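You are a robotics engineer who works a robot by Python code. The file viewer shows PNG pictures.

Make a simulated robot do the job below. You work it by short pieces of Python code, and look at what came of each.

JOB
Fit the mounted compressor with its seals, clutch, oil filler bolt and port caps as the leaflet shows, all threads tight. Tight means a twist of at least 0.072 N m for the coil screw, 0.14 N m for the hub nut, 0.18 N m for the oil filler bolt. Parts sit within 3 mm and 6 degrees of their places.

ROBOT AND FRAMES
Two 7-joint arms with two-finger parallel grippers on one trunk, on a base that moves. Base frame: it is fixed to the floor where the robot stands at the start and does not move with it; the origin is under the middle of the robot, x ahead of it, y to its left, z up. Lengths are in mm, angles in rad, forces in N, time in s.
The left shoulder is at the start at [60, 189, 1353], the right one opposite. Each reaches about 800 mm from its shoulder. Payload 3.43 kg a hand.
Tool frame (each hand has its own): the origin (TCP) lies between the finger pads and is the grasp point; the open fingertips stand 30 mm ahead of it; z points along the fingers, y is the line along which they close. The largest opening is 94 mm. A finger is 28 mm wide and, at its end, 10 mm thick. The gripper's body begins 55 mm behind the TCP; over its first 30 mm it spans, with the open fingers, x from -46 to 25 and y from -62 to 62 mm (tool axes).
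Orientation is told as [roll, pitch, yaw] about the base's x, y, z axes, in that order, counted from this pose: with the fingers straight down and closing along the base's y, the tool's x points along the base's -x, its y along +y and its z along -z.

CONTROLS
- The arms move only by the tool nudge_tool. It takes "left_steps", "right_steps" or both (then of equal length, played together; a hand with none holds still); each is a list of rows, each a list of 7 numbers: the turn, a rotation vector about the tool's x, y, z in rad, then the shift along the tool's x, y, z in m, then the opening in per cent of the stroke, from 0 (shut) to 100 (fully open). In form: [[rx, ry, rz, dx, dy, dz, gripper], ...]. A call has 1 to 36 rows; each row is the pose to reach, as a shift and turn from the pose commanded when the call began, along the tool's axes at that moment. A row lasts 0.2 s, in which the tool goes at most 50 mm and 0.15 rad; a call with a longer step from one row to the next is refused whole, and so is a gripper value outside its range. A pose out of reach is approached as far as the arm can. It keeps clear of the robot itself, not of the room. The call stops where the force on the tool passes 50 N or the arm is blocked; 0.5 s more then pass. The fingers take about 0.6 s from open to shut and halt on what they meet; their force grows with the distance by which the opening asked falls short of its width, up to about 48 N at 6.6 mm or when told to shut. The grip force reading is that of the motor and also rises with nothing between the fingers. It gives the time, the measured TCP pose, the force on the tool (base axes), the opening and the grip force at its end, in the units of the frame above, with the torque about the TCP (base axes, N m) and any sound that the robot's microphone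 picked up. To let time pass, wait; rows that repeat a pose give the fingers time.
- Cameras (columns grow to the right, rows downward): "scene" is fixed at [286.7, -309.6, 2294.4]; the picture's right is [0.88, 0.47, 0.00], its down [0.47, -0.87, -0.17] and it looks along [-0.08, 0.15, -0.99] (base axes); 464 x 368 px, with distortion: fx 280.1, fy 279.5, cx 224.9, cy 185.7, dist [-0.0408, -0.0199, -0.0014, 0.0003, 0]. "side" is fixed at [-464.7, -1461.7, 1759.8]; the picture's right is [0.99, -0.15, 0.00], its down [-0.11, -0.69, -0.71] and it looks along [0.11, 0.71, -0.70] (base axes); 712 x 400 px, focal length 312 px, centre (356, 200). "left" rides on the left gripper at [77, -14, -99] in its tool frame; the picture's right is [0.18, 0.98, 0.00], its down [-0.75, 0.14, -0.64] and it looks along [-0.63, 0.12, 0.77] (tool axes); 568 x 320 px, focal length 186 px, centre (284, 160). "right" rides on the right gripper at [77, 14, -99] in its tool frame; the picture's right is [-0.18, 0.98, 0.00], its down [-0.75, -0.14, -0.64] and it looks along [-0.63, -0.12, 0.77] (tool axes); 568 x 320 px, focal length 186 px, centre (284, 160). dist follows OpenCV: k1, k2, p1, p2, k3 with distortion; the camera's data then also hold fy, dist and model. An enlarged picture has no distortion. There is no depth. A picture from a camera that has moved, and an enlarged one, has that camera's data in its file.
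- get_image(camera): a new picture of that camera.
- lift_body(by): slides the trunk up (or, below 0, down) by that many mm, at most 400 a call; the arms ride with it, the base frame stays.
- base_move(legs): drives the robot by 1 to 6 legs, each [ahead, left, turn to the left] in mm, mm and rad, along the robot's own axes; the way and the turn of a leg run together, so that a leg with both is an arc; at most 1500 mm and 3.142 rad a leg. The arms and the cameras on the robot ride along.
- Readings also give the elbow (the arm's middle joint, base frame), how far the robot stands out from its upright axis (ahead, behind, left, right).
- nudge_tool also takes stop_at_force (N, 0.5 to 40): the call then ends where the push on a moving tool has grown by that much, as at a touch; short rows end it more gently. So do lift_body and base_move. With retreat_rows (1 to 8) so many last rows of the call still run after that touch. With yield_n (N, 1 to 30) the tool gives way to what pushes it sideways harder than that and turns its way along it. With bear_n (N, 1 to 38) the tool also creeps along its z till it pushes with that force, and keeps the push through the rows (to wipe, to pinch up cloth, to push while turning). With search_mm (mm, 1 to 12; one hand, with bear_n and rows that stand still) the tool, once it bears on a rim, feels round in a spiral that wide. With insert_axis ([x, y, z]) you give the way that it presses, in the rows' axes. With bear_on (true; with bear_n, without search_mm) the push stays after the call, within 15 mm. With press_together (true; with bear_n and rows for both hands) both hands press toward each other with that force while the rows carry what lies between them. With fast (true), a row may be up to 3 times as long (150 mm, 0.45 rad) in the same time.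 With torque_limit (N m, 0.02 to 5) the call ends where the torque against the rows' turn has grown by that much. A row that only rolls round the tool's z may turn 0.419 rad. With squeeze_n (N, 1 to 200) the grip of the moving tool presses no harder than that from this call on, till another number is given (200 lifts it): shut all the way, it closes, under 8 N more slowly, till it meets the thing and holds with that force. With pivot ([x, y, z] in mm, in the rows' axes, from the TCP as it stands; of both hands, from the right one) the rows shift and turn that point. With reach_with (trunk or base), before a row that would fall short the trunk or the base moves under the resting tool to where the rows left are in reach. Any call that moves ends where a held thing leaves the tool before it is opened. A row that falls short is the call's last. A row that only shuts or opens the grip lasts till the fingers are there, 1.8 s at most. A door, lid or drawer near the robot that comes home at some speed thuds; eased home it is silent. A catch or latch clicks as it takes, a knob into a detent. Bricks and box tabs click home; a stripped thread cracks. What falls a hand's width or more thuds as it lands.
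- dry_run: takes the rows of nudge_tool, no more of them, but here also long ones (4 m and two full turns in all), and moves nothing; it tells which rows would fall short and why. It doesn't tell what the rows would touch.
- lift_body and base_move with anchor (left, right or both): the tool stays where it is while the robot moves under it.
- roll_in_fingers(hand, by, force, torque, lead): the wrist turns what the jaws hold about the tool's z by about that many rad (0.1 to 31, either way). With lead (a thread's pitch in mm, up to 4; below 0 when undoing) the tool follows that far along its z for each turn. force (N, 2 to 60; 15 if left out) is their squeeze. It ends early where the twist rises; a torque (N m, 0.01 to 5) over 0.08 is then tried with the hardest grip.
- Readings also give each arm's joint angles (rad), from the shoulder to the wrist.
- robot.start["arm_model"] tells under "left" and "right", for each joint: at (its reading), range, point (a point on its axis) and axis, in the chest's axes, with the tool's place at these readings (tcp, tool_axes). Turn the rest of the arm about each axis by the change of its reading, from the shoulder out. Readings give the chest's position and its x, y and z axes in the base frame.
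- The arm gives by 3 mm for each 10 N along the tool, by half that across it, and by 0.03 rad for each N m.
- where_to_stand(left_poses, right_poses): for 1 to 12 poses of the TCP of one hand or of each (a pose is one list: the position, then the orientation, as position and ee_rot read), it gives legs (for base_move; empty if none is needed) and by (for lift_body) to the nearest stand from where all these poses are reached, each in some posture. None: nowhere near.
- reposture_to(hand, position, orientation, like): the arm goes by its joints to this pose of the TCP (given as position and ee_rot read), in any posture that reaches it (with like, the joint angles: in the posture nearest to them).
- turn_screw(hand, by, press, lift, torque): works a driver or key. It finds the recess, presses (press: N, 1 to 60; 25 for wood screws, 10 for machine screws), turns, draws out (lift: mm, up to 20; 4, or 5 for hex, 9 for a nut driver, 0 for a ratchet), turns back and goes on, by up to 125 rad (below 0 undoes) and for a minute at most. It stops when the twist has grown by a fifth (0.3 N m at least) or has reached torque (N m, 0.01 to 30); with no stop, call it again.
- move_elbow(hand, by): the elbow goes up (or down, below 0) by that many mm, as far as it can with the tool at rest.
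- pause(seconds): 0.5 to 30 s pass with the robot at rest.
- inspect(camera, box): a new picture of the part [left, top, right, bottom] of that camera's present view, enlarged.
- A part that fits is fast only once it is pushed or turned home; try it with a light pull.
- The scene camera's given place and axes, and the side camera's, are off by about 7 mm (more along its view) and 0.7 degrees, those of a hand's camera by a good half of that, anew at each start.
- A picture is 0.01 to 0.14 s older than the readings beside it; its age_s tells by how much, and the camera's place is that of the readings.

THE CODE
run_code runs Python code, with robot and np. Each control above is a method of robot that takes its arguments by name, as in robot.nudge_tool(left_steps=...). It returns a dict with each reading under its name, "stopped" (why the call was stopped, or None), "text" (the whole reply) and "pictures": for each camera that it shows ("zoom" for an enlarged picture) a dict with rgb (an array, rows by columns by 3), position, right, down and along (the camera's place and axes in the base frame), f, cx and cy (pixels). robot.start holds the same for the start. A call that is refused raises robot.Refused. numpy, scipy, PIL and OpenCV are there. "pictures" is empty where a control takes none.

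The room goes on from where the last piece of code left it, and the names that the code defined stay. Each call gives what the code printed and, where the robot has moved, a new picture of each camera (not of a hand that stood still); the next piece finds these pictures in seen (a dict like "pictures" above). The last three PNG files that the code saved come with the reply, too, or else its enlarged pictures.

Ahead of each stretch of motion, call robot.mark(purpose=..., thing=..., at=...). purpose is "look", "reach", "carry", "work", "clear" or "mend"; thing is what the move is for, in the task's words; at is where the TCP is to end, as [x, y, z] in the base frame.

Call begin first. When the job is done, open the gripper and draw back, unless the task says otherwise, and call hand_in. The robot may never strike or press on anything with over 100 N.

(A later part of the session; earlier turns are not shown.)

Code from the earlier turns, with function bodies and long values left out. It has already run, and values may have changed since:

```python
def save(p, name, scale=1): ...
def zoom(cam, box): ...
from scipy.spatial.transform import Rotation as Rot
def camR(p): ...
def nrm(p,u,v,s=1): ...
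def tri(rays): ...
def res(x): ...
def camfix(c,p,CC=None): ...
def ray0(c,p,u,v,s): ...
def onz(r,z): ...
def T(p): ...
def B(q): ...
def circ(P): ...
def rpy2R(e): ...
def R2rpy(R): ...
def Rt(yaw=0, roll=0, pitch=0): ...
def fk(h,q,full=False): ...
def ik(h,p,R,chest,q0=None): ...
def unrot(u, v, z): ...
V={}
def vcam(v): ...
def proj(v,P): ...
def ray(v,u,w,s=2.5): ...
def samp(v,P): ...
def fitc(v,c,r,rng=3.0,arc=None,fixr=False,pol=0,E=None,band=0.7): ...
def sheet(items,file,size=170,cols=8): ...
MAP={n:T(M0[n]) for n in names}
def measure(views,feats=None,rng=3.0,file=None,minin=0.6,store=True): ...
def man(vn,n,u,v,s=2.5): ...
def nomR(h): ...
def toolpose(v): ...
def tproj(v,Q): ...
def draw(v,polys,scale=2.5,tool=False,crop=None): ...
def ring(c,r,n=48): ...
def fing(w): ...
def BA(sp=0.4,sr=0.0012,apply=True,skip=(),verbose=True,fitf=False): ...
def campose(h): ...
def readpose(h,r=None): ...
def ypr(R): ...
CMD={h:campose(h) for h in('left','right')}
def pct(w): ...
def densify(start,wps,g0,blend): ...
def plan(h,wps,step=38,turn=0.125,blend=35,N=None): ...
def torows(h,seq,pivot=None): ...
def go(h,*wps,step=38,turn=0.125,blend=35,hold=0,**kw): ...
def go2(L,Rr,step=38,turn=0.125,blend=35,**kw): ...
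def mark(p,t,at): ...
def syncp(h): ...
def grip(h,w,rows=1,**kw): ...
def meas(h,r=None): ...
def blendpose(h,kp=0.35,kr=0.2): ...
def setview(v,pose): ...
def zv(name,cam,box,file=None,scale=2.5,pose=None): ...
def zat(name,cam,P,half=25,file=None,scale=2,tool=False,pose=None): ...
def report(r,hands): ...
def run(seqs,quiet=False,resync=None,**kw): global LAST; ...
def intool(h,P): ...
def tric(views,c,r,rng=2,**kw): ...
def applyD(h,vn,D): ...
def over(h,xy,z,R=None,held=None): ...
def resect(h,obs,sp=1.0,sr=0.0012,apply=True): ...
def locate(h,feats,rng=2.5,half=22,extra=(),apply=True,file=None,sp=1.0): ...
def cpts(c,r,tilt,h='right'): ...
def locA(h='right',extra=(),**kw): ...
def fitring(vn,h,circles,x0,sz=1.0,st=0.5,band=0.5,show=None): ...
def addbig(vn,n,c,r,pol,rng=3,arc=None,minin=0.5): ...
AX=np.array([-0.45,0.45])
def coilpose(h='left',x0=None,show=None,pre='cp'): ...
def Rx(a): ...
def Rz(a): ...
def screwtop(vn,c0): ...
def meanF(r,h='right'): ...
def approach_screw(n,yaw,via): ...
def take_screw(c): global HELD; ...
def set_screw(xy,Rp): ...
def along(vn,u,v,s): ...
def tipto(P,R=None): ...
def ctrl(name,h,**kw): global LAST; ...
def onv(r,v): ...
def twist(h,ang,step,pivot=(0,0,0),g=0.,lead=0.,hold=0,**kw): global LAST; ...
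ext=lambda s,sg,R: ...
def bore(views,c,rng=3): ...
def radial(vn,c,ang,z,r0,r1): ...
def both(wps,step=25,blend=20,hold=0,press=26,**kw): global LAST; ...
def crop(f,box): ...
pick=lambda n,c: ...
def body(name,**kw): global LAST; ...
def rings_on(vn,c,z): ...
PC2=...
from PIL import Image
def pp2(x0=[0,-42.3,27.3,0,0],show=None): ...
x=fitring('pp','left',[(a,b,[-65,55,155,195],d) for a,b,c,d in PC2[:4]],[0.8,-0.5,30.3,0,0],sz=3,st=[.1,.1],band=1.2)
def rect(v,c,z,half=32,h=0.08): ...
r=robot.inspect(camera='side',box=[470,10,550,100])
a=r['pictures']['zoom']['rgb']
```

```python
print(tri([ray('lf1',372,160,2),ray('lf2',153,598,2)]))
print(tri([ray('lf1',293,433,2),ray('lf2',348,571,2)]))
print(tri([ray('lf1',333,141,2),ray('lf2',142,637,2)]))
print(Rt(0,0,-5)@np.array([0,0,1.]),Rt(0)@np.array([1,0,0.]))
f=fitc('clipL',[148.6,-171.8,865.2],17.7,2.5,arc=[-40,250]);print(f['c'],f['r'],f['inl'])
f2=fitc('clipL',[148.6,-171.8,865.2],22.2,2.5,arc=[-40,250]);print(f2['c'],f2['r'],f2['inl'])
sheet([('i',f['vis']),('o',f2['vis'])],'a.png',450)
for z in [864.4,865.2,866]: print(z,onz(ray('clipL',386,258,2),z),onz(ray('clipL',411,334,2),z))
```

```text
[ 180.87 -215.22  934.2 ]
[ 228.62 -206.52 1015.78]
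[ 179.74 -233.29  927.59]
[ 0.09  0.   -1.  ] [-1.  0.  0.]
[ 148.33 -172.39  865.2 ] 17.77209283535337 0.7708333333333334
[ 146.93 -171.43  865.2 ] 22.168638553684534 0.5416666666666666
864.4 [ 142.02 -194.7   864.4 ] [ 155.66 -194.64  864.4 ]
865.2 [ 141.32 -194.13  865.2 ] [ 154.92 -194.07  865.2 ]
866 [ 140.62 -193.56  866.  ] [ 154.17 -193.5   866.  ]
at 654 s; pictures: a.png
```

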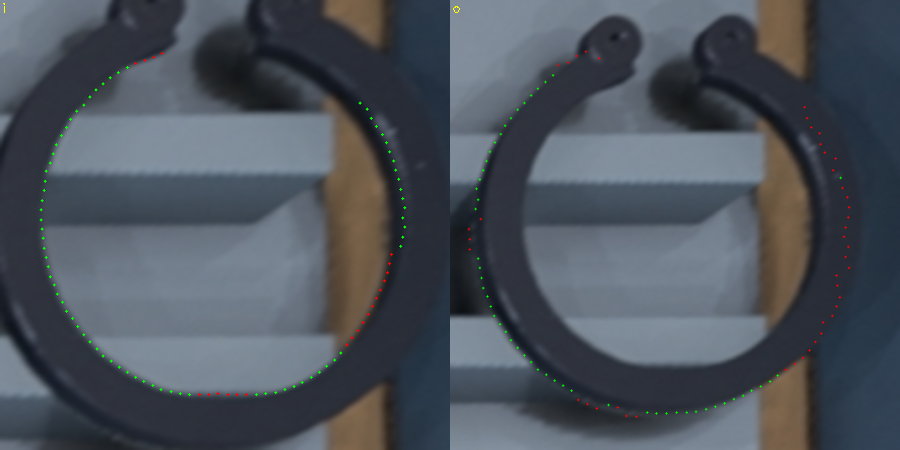

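```python
MAP['clip']=np.array([148.3,-172.3,865.2])
mark('reach','circlip',[75,-174,945])
RC=Rt(0,0,-3)
go2([(np.r_[CMD['left'][0][:2],1056],Rt(0),pct(62)),([30,110,1056],Rt(0),pct(50)),([70,168,1000],Rt(0),pct(40))],
    [([-20,-178,1040],RC,pct(50)),([72,-174,942],RC,pct(55))],blend=25)
locate('right',['cu','wash','oil'],file='c.png')
zat('clipR','right',MAP['clip'],27,'a.png')
f=fitc('clipR',MAP['clip'],17.8,2.5,arc=[60,250]);print(f['c'],f['r'],f['inl'])
Image.fromarray(rect('clipR',[145,-172],865.2)).save('b.png')
```

```text
left at [  70.02  168.38 1000.49] [-0.01  0.1  -0.1 ] | -cmd [0.02 0.38 0.49] | F [-0.2  -0.46 -0.1 ] Tq [-0.032, 0.003, 0.01] w 39.8 g 0.1
right at [  71.26 -173.24  941.94] [ 0.17 -2.97 -0.06] | -cmd [-0.74  0.76 -0.06] | F [ 0.63 -0.05 -0.7 ] Tq [0.017, 0.015, 0.0] w 54.3 g 0.1
['_cu', '_wash'] resect [-0.1  0.5 -0.6] [ 0.01  0.   -0.03] n 2 res 0.7 -> [  71.9 -173.5  941.4]
[ 148.84 -171.88  865.2 ] 17.991247640479838 0.8095238095238095
at 657 s; pictures: scene, right, left, side, c.png, a.png, b.png
```

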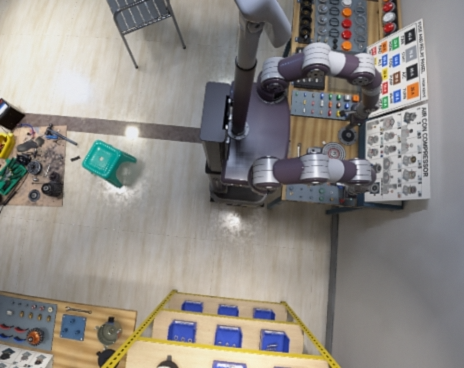

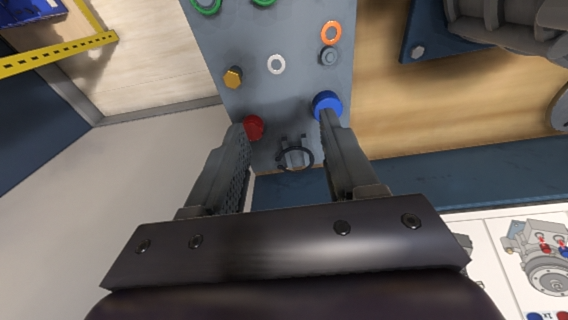

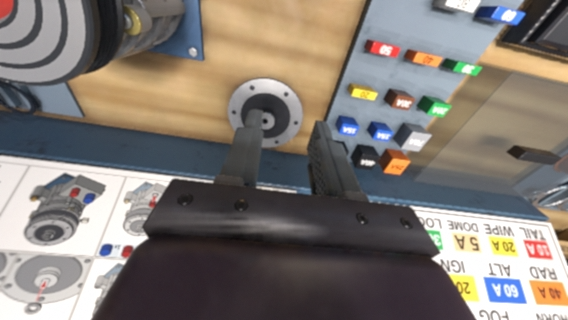

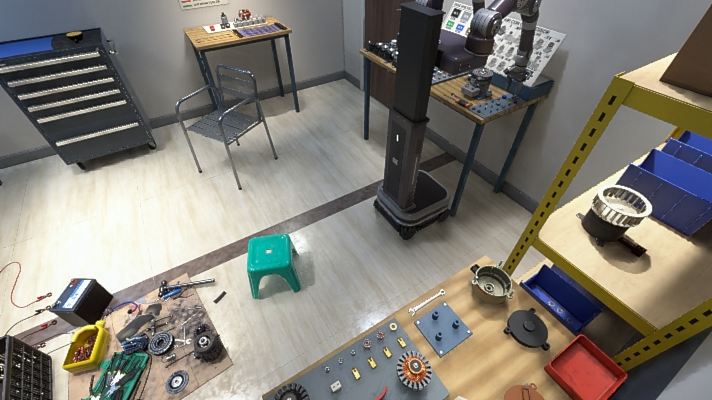

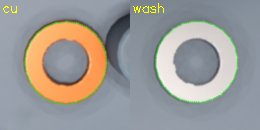

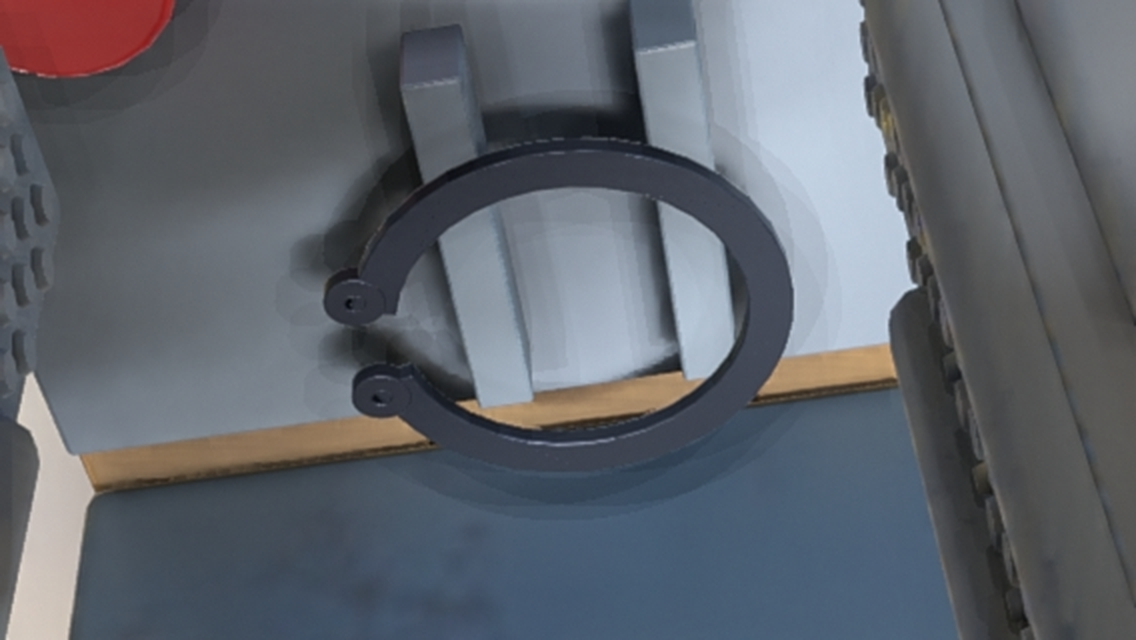

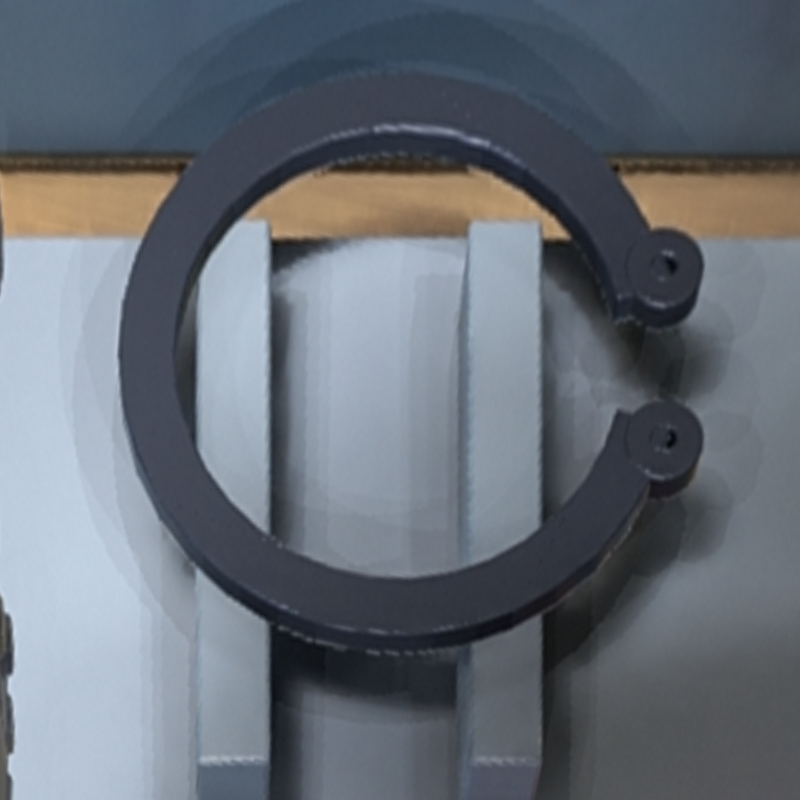

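```python
for a,b in [((352,303),(386,258)),((378,397),(411,334)),((401,85),(433,118)),((458,79),(479,121)),((481,407),(502,369)),((533,402),(547,373))]:
    print(tri([ray('clipR',*a,2),ray('clipL',*b,2)]))
for z in [865.5,866,866.5]:
    f=fitc('clipR',[148.3,-171.8,z],17.8,2.5,arc=[90,250]);print(f['c'],f['r'],f['inl'])
    f=fitc('clipR',[148.3,-171.8,z],22.3,2.5,arc=[-45,100]);print('   ',f['c'],f['r'],f['inl'])
```

```text
[ 139.88 -192.87  867.12]
[ 153.71 -193.05  866.81]
[ 117.13 -183.37  863.47]
[ 117.52 -178.09  862.77]
[ 159.76 -183.16  864.68]
[ 160.59 -177.68  863.79]
[ 148.57 -171.85  865.5 ] 17.973554910969227 0.9056603773584906
    [ 148.62 -171.81  865.5 ] 22.35395801867266 0.7708333333333334
[ 148.11 -171.82  866.  ] 17.925487980188734 0.9056603773584906
    [ 148.13 -171.8   866.  ] 22.309081747558423 0.8333333333333334
[ 147.64 -171.78  866.5 ] 17.869680682691804 0.8867924528301887
    [ 147.66 -171.75  866.5 ] 22.22422658334853 0.7916666666666666
at 657 s; pictures: none, as the robot has not moved
```

```python
pc=np.array([144.4,-172.85,893.45])
mark('reach','circlip',pc)
r=go('right',(pc+[-8,0,24],RC,pct(55)),(pc+[0,0,14],RC,pct(55)),step=30,blend=8)
r=run({'right':[(pc+[0,0,d],RC,pct(55)) for d in [10,6,3,1,0]]},stop_at_force=4)
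zat('clipR2','right',[148,-171.8,866.2],32,'a.png')
for z in [865.5,866.2,867]:
    f=fitc('clipR2',[148.,-171.8,z],17.9,2.5,arc=[120,240]);print(f['c'],f['r'],f['inl'])
    f=fitc('clipR2',[148.,-171.8,z],22.3,2.5,arc=[-45,60]);print('   ',f['c'],f['r'],f['inl'])
```

```text
right at [ 144.14 -173.97  907.46] [ 0.1  -2.83 -0.07] | -cmd [-0.26 -1.12  0.01] | F [0.69 0.36 0.5 ] Tq [0.007, -0.035, -0.03] w 54.3 g 0.0
right at [ 144.59 -174.27  894.06] [ 0.19 -2.99 -0.03] | -cmd [ 0.19 -1.42  0.61] | F [-0.52 -0.97  0.3 ] Tq [-0.009, 0.004, -0.03] w 54.3 g 0.0
[ 147.5 -171.4  865.5] 17.904218849143035 0.95
    [ 147.02 -171.5   865.5 ] 22.817042790283935 0.9428571428571428
[ 147.01 -171.32  866.2 ] 17.80415880952489 0.95
    [ 146.6  -171.39  866.2 ] 22.610196742491574 0.9428571428571428
[ 146.45 -171.22  867.  ] 17.675460501570843 0.95
    [ 146.03 -171.29  867.  ] 22.454612899214954 0.9428571428571428
at 660 s; pictures: scene, right, side, a.png
```

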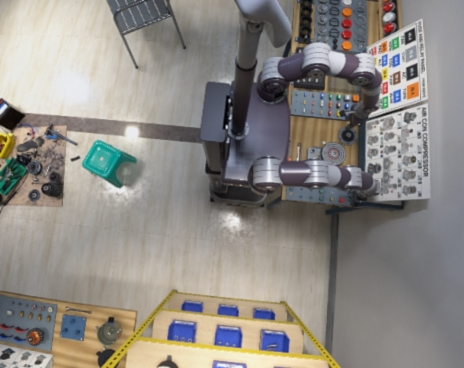

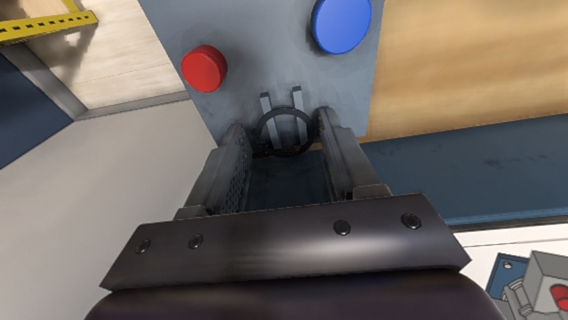

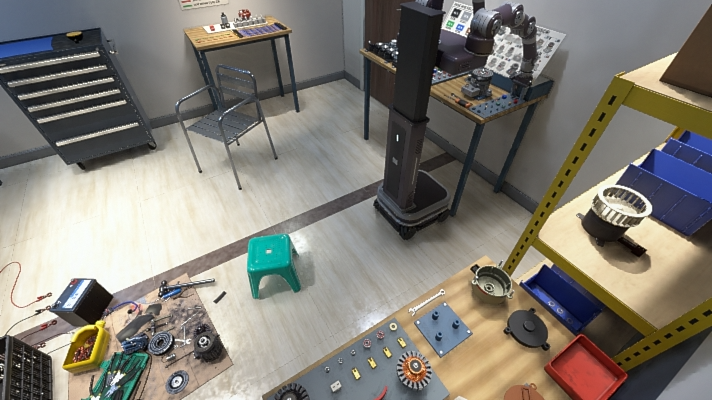

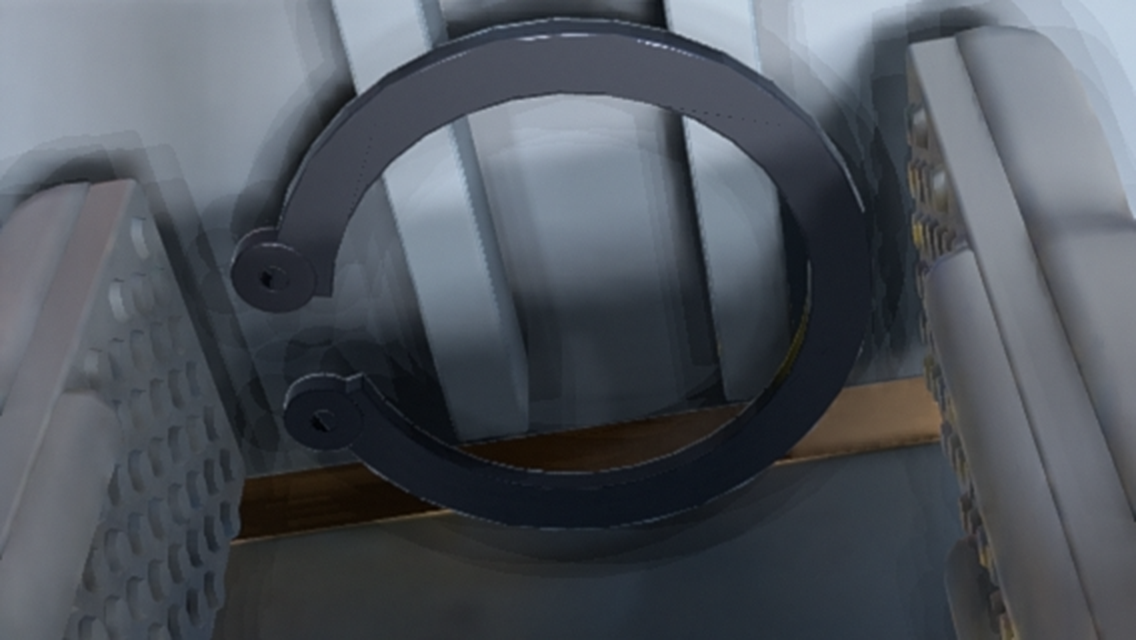

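```python
pc2=pc+[0,0.45,-0.4]
r=run({'right':[(pc2,RC,pct(55)),(pc2,RC,0.),(pc2,RC,0.),(pc2,RC,0.),(pc2,RC,0.)]},squeeze_n=12)
CC=[(17.9,0,[-75,60],-1),(22.3,0,[140,230],1)]
def clipfit(x0,show='a.png',cc=CC):
    zat('cc','right',[-2,1,28],32,'b.png',tool=True)
    return fitring('cc','right',cc,x0,sz=1.,st=[.02,.02],band=0.8,show=show)
x=clipfit([-2.0,1.1,27.8,0,np.radians(3)])
```

```text
right at [ 144.87 -172.93  892.91] [ 0.12 -2.76 -0.03] | -cmd [ 0.47 -0.53 -0.14] | F [0.06 1.17 0.5 ] Tq [0.042, -0.029, -0.01] w 43.8 g 7.8
ring in tool [-1.95 -0.51 27.69] tilt [0.24 2.27] rms 0.069
at 662 s; pictures: scene, right, side, b.png, a.png
```

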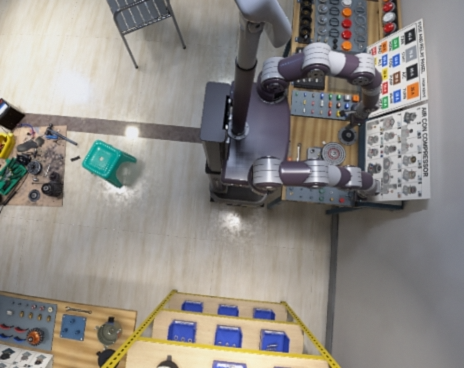

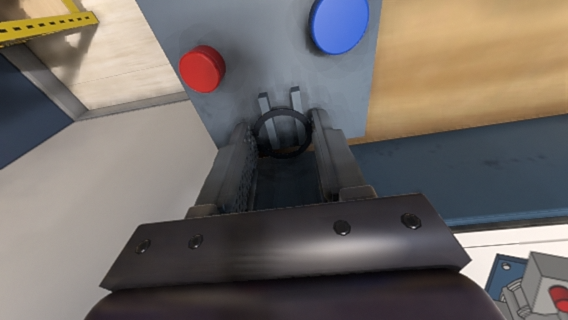

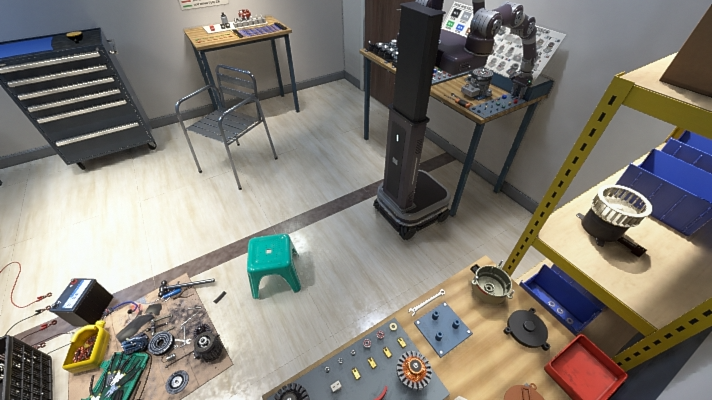

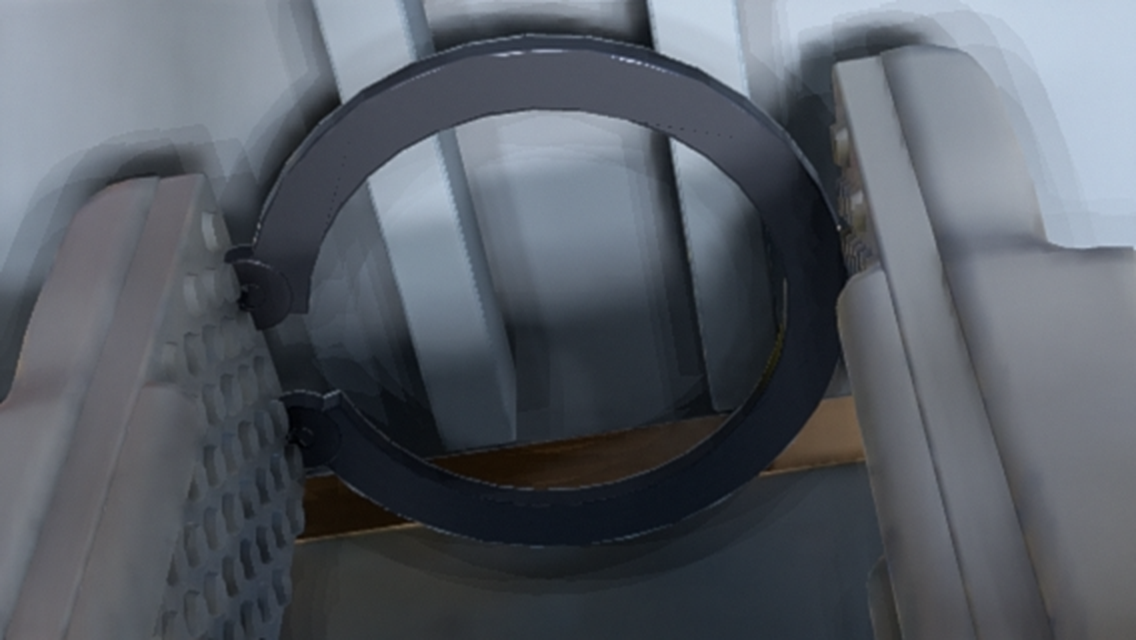

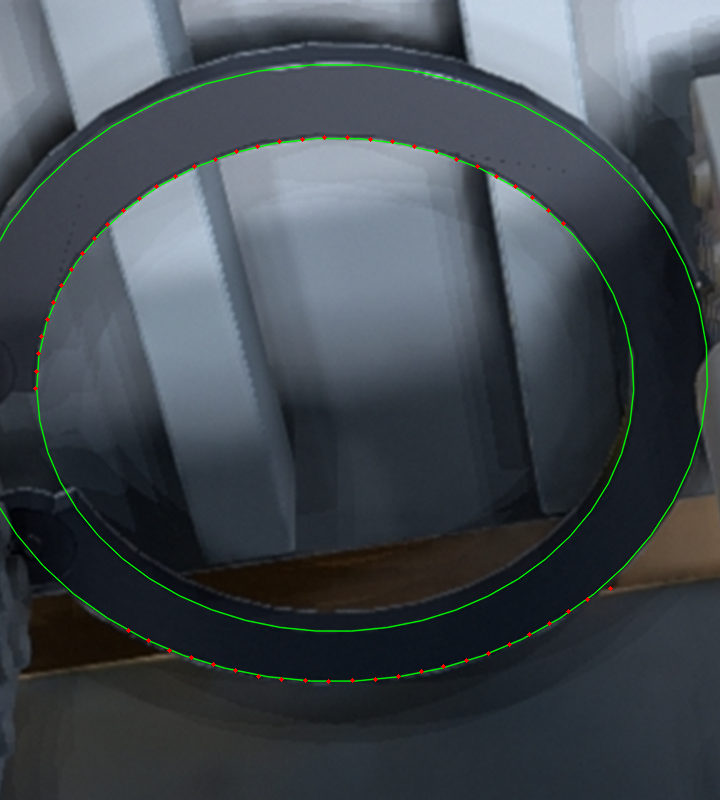

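```python
HELD=x[:3].copy()
t=over('right',AX,1020.,RC);print(t)
mark('carry','circlip',t)
r=go('right',(pc2+[-2,0,25],RC,0.),([85,-135,1010],RC,0.),(np.r_[t[:2]+[8,-14],1054],RC,0.),(np.r_[t[:2],1054],RC,0.),(t,RC,0.),step=32,blend=12)
x=clipfit(x)
zat('st','right',[AX[0],AX[1],990],40,'c.png')
f=fitc('st',[AX[0],AX[1],1011],3.05,2.5);print(f and (f['c'],f['r'],f['inl']))
print('ring',CMD['right'][0]+CMD['right'][1]@x[:3])
```

```text
[  -3.85    0.96 1020.  ]
right at [  -4.63    0.75 1021.89] [-0.09 -3.02  0.05] | -cmd [-0.78 -0.21  1.89] | F [-0.93  0.61 -0.1 ] Tq [0.034, -0.047, 0.03] w 43.8 g 8.0
ring in tool [-1.89 -0.52 27.6 ] tilt [0.38 2.32] rms 0.07
(array([  -0.84,    0.82, 1011.  ]), np.float64(3.003945324039416), np.float64(0.8583333333333333))
ring [ -0.52   0.44 992.53]
at 665 s; pictures: scene, right, side, b.png, a.png, c.png
```

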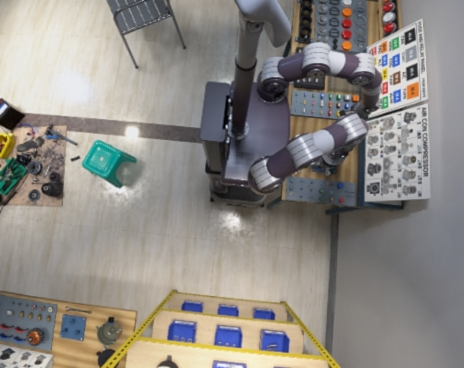

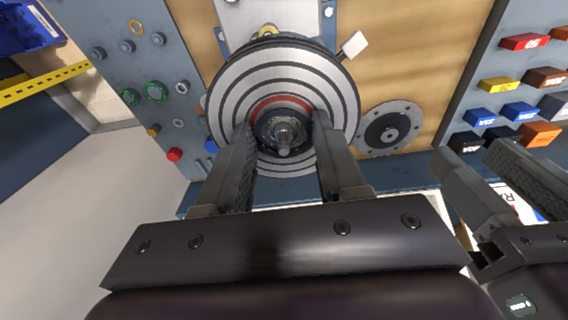

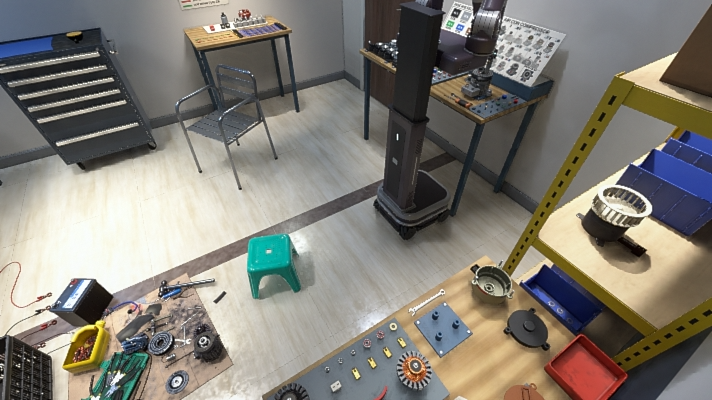

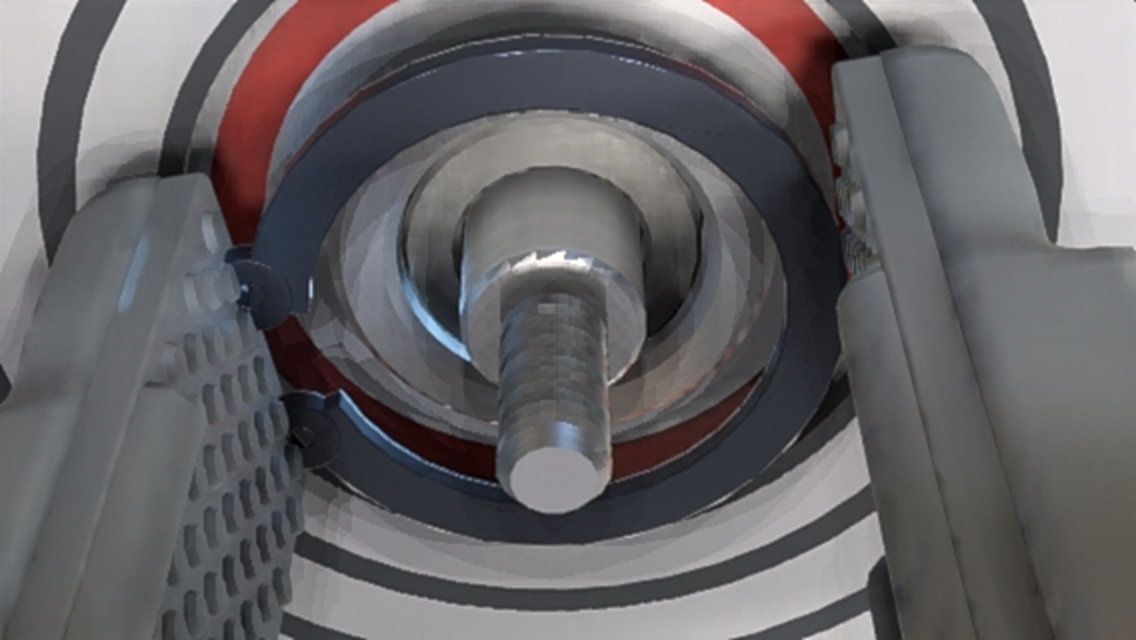

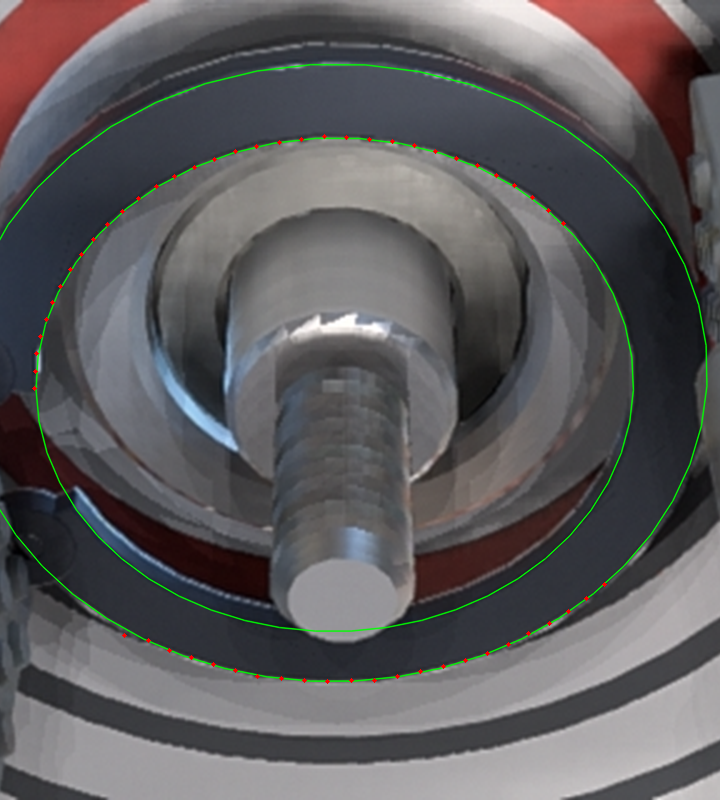

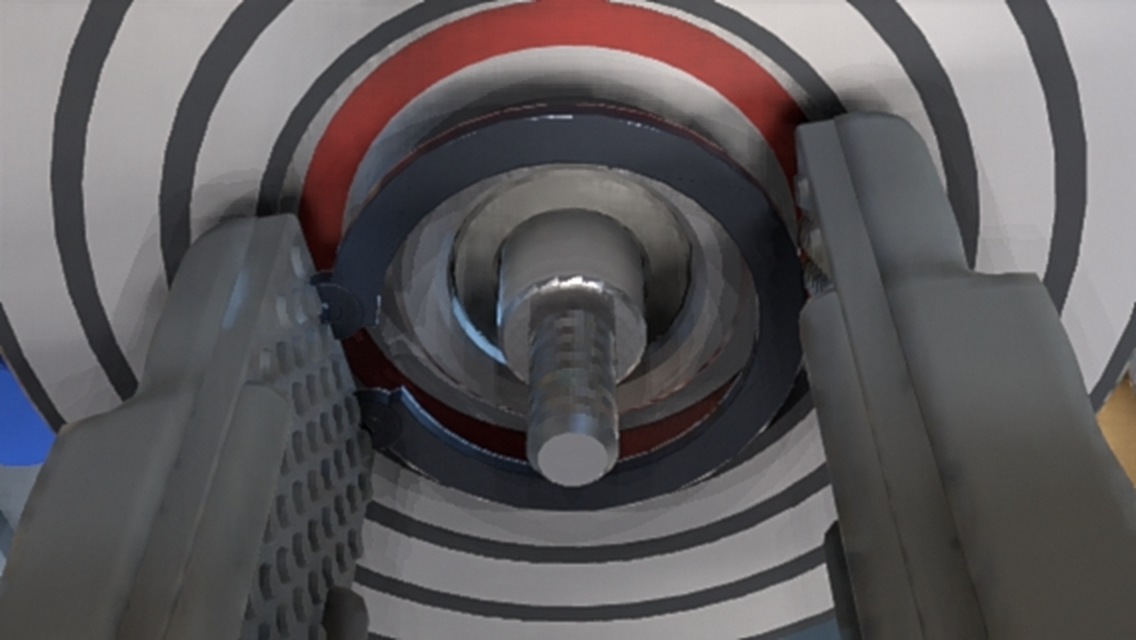

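```python
def pulfit(h,arcs=[-62,62,162,198],show=None,zf=983.6,half=72):
    zat('pp',h,[AX[0],AX[1],zf],half)
    x0=intool(h,[AX[0],AX[1],zf]);R=CMD[h][1];rv=Rot.from_matrix(R.T@Rt(ypr(R)[2])).as_rotvec()
    best=None
    for dz in [0,-1.5,1.5]:
        import io,contextlib
        b=io.StringIO()
        with contextlib.redirect_stdout(b):
            xx=fitring('pp',h,[(a,bb,arcs,d) for a,bb,c,d in PC2[:4]],np.r_[x0+[0,0,dz],rv[:2]],sz=5,st=[.002,.002],band=1.2,show=show if dz==0 else None)
        rms=float(b.getvalue().split()[-1])
        if best is None or rms<best[0]-0.005: best=(rms,xx)
    c=CMD[h][0]+R@best[1][:3];print('pulley centre',c,'rms',best[0],'tilt',np.degrees(best[1][3:]));return c
c=pulfit('right',show='a.png')
for z in [1008,1009,1010,1011]:
    f=fitc('st',[AX[0]+(1011-z)*.65,AX[1],z],3.05,2.5);print(f and (f['c'],f['r'],f['inl']))
for z in [990,992,994]:
    f=fitc('st',[AX[0]+(994-z)*.6,AX[1],z],7,2.5,arc=[40,110,250,320]);print(f and (f['c'],f['r'],f['inl']))
```

```text
pulley centre [  0.     0.62 982.33] rms 0.137 tilt [0. 3.]
(array([   1.7 ,    0.36, 1008.  ]), np.float64(3.0994930939841456), np.float64(0.8583333333333333))
(array([   0.85,    0.52, 1009.  ]), np.float64(3.0660018944094474), np.float64(0.85))
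(array([   0.01,    0.67, 1010.  ]), np.float64(3.0373151069315996), np.float64(0.8583333333333333))
(array([  -0.84,    0.82, 1011.  ]), np.float64(3.003945324039416), np.float64(0.8583333333333333))
(array([  1.6 ,   0.43, 990.  ]), np.float64(7.202173244654616), np.float64(0.782608695652174))
(array([  0.21,   0.69, 992.  ]), np.float64(7.062181055445455), np.float64(0.782608695652174))
(array([ -1.26,   0.95, 994.  ]), np.float64(6.953975162330959), np.float64(0.7608695652173914))
at 665 s; pictures: a.png
```

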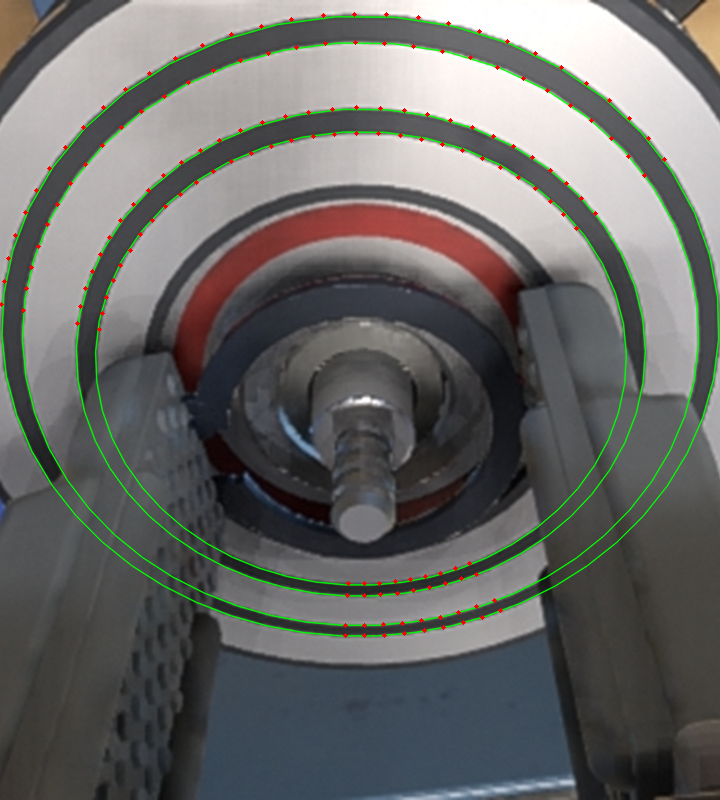

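```python
t2=t+[0.55,0.2,0]
mark('carry','circlip',[t2[0],t2[1],1013.5])
r=run({'right':[(t2-[0,0,d],RC,0.) for d in [0.5,1.5,2.5,3.3,4.1,4.9,5.7,6.5,7.3,8.1,8.9]]},stop_at_force=3,resync=False)
CMD['right']=(np.r_[t2[:2],1013.5],RC)
c=pulfit('right')
x=clipfit(x)
print('ring',CMD['right'][0]+CMD['right'][1]@x[:3], 'above face',(CMD['right'][0]+CMD['right'][1]@x[:3]-c))
```

```text
right at [  -3.59    0.67 1014.94] [-0.06 -2.99  0.05] | -cmd [-0.29 -0.49  3.84] | F [-0.04  0.67  0.1 ] Tq [0.022, 0.001, -0.04] w 43.8 g 8.0
NOTE stopped in row 9 (right hand): the force on the tool changed by as much as was asked; the commanded pose now lies on the row's line, as far along as the tool got ["stopped in row 9 (right hand): the force on the tool changed by as much as was asked; the commanded pose now lies on the row's line, as far along as the tool got"]
pulley centre [ -0.66   0.4  981.74] rms 0.145 tilt [0. 3.]
ring in tool [-1.89 -0.5  27.62] tilt [0.34 2.4 ] rms 0.157
ring [  0.03   0.66 986.01] above face [0.69 0.26 4.27]
at 667 s; pictures: scene, right, side, b.png, a.png
```

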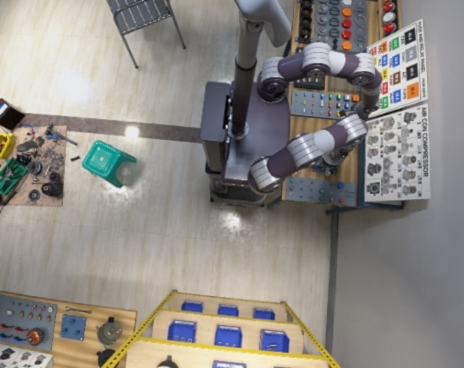

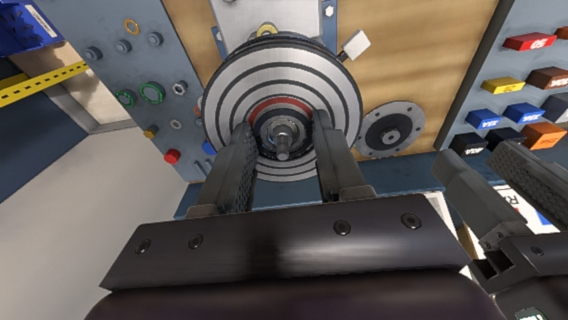

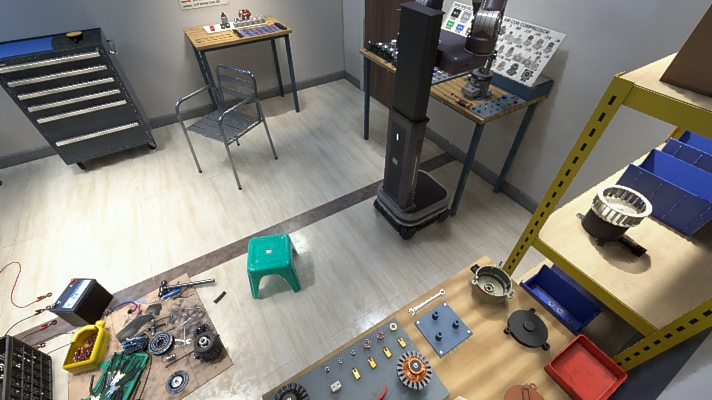

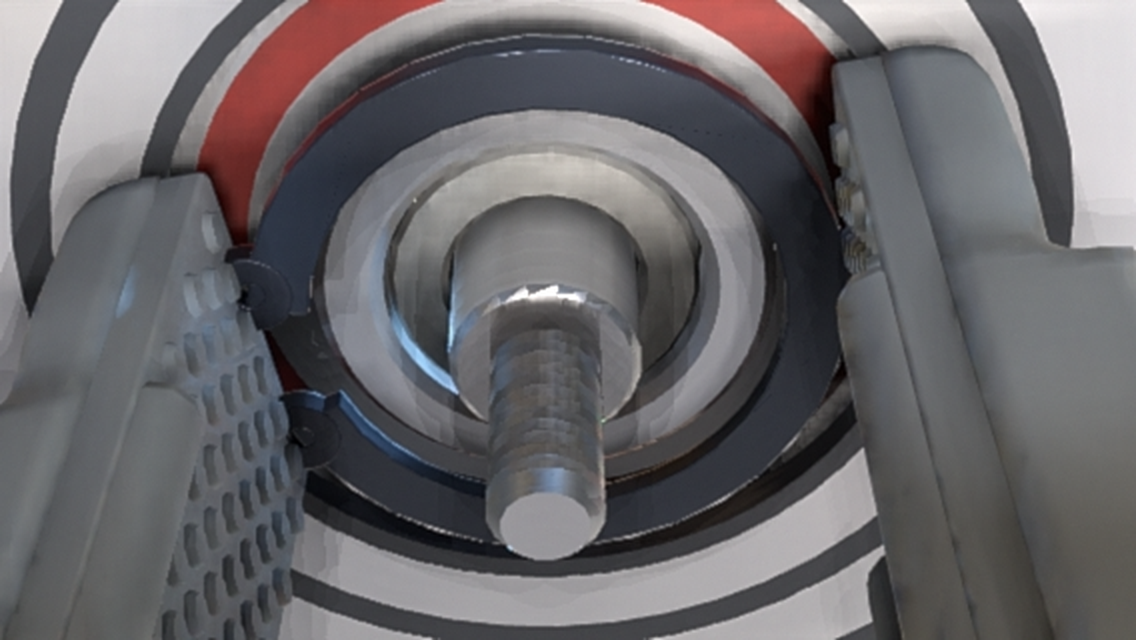

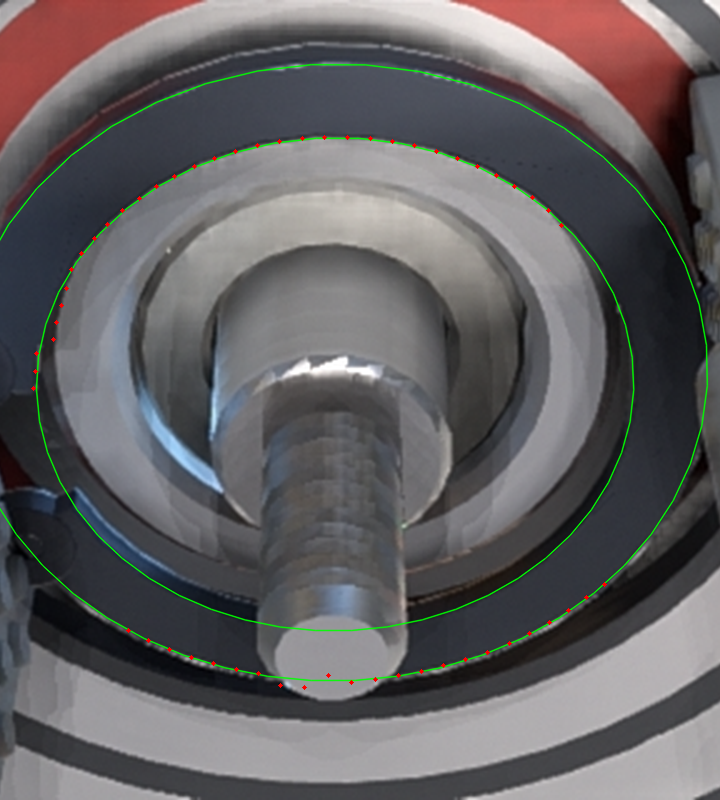

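```python
zat('st','right',[AX[0],AX[1],990],40,'c.png')
zf=c[2]
f=fitc('st',[c[0],c[1],zf+27.67],3.05,2.5);print('stud',f and (f['c'],f['r'],f['inl']))
f=fitc('st',[c[0],c[1],zf+9.9],7,2.5,arc=[40,110,250,320]);print('shoulder',f and (f['c'],f['r'],f['inl']))
for dz in [2.2,2.8,3.4]:
    f=fitc('cc',[c[0],c[1],zf+dz],16.3,1.5,arc=[20,110,250,340],pol=-1);print('nose',f and (f['c'],f['r'],f['inl']))
Image.fromarray(f['vis']).resize((800,800)).save('a.png')
```

```text
stud (array([  -0.64,    0.48, 1009.41]), np.float64(3.0340861889803263), np.float64(0.8333333333333334))
shoulder (array([ -0.58,   0.51, 991.64]), np.float64(7.0329385732968195), np.float64(0.782608695652174))
nose (array([ -1.1 ,   0.64, 983.94]), np.float64(16.59529218535099), np.float64(0.9))
nose (array([ -1.51,   0.72, 984.54]), np.float64(16.511785871037905), np.float64(0.8833333333333333))
nose (array([ -1.94,   0.79, 985.14]), np.float64(16.43199401620537), np.float64(0.9))
at 667 s; pictures: c.png, a.png
```

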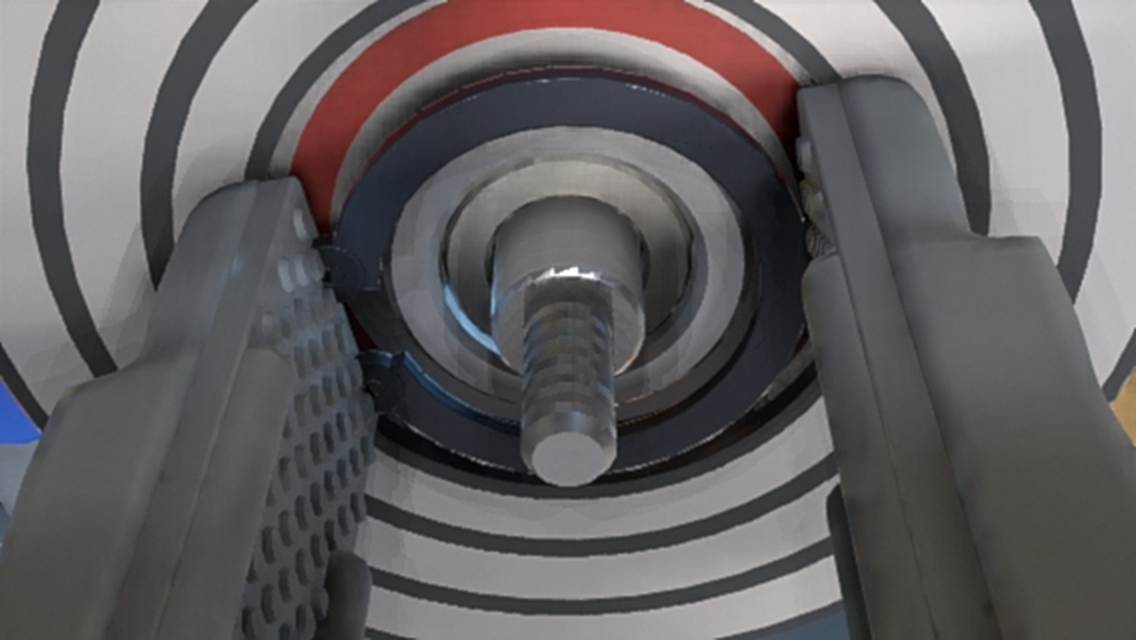

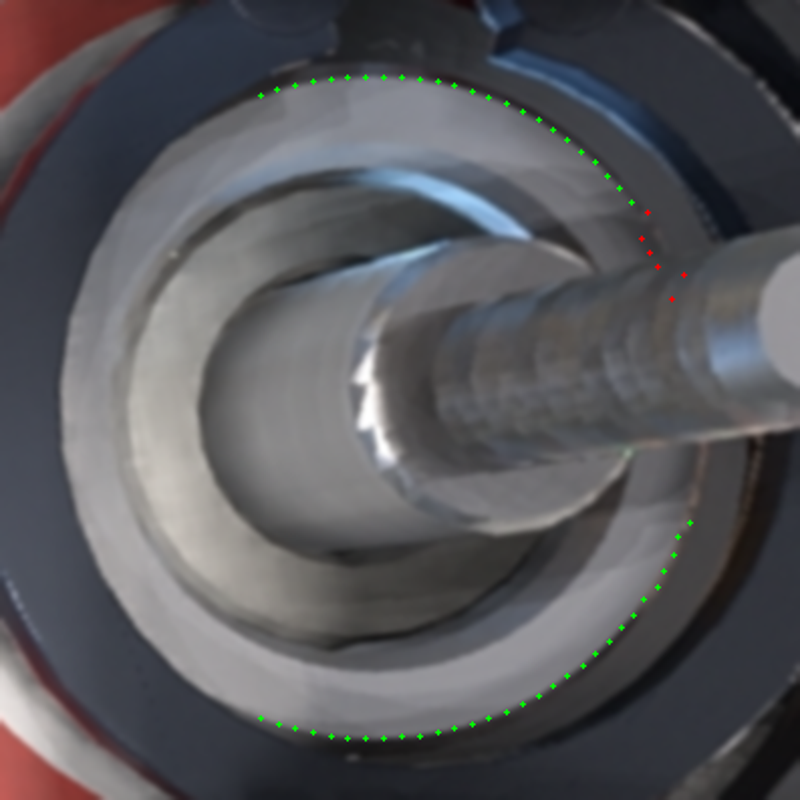

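```python
t3=np.r_[t2[:2]+[-0.63,-0.17],1013.55]
r=run({'right':[(t3,RC,0.),(t3,RC,0.)]})
c=pulfit('right');x=clipfit(x);print('ring-pulley',(CMD['right'][0]+CMD['right'][1]@x[:3]-c))
```

```text
right at [  -4.15   -0.48 1015.92] [-0.01 -3.08  0.03] | -cmd [-0.22 -1.47  2.37] | F [-0.3   0.56 -0.7 ] Tq [-0.001, 0.022, -0.01] w 43.8 g 8.0
pulley centre [ -0.16   0.72 981.53] rms 0.135 tilt [-0.01  3.01]
ring in tool [-1.86 -0.49 27.57] tilt [0.28 2.55] rms 0.198
ring-pulley [-0.47 -0.22  4.59]
at 667 s; pictures: scene, side, b.png, a.png
```

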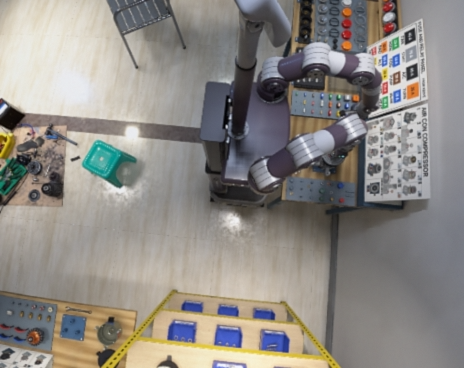

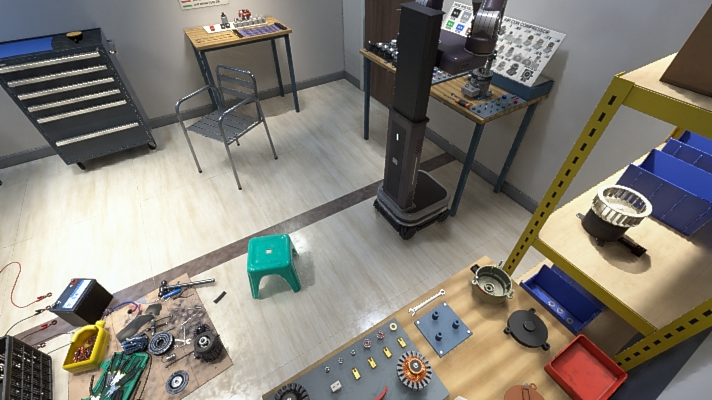

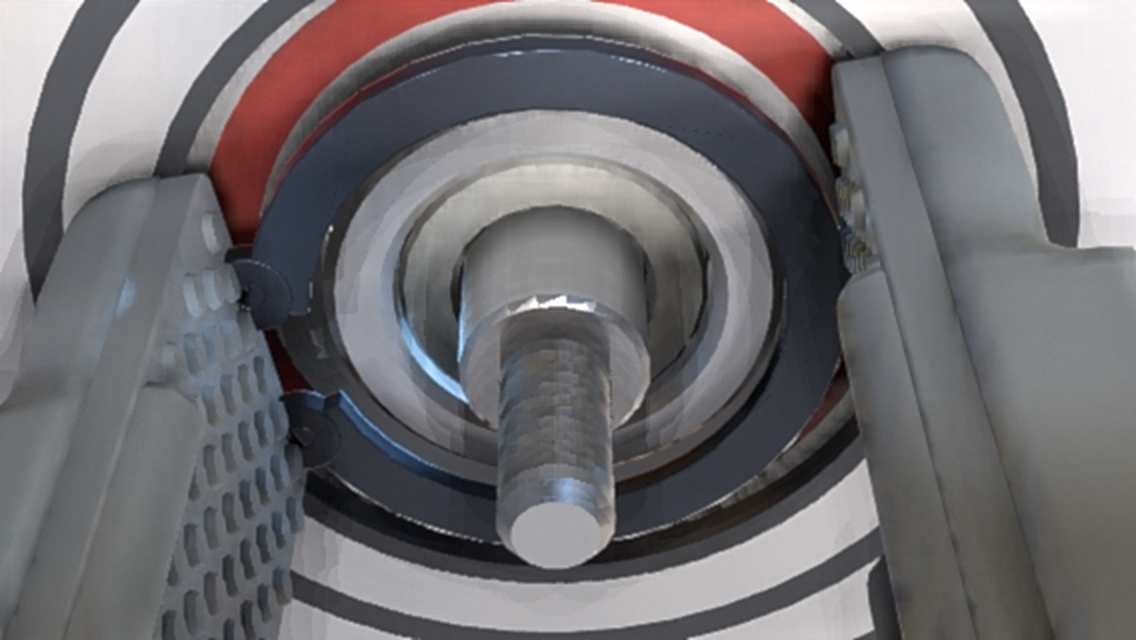

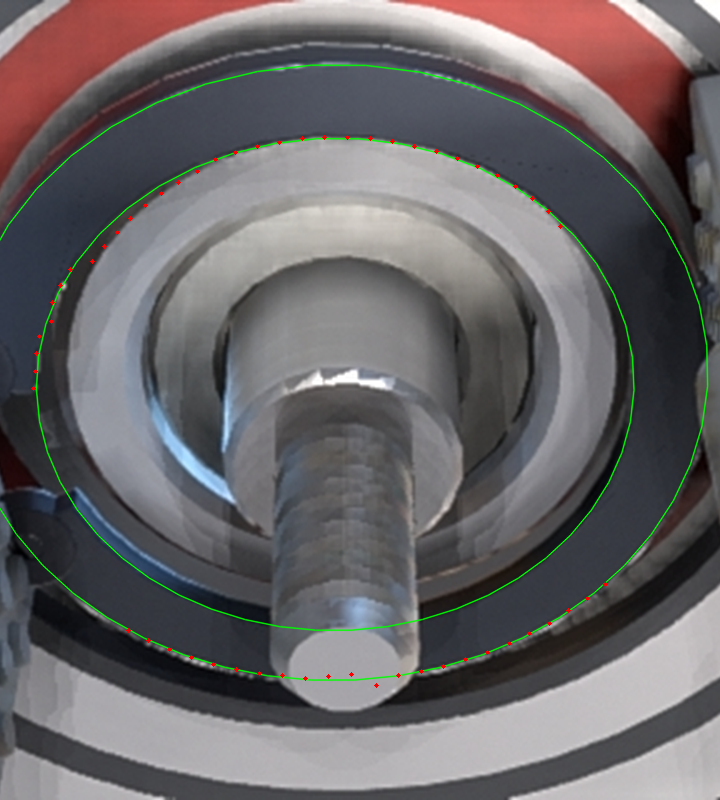

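```python
t4=t3+[0.42,0.25,-0.1]
r=run({'right':[(t4,RC,0.),(t4,RC,0.)]})
c=pulfit('right');d=(CMD['right'][0]+CMD['right'][1]@np.array([-1.89,-0.51,27.62])-c);print('ring-pulley',d)
if np.hypot(*d[:2])<0.35:
    mark('clear','circlip',t4)
    r=run({'right':[(t4,RC,pct(51))]*3})
    zat('cc','right',[-2,1,30],32,'b.png',tool=True)
```

```text
right at [  -4.04    1.04 1015.82] [-0.06 -3.03  0.02] | -cmd [-0.53 -0.2   2.37] | F [ 0.03  0.32 -0.1 ] Tq [0.022, 0.001, -0.02] w 43.8 g 8.0
pulley centre [  0.19   0.28 981.32] rms 0.143 tilt [-0.    3.01]
ring-pulley [-0.37  0.45  4.65]
at 668 s; pictures: scene, side, 1116_zoom.png
```

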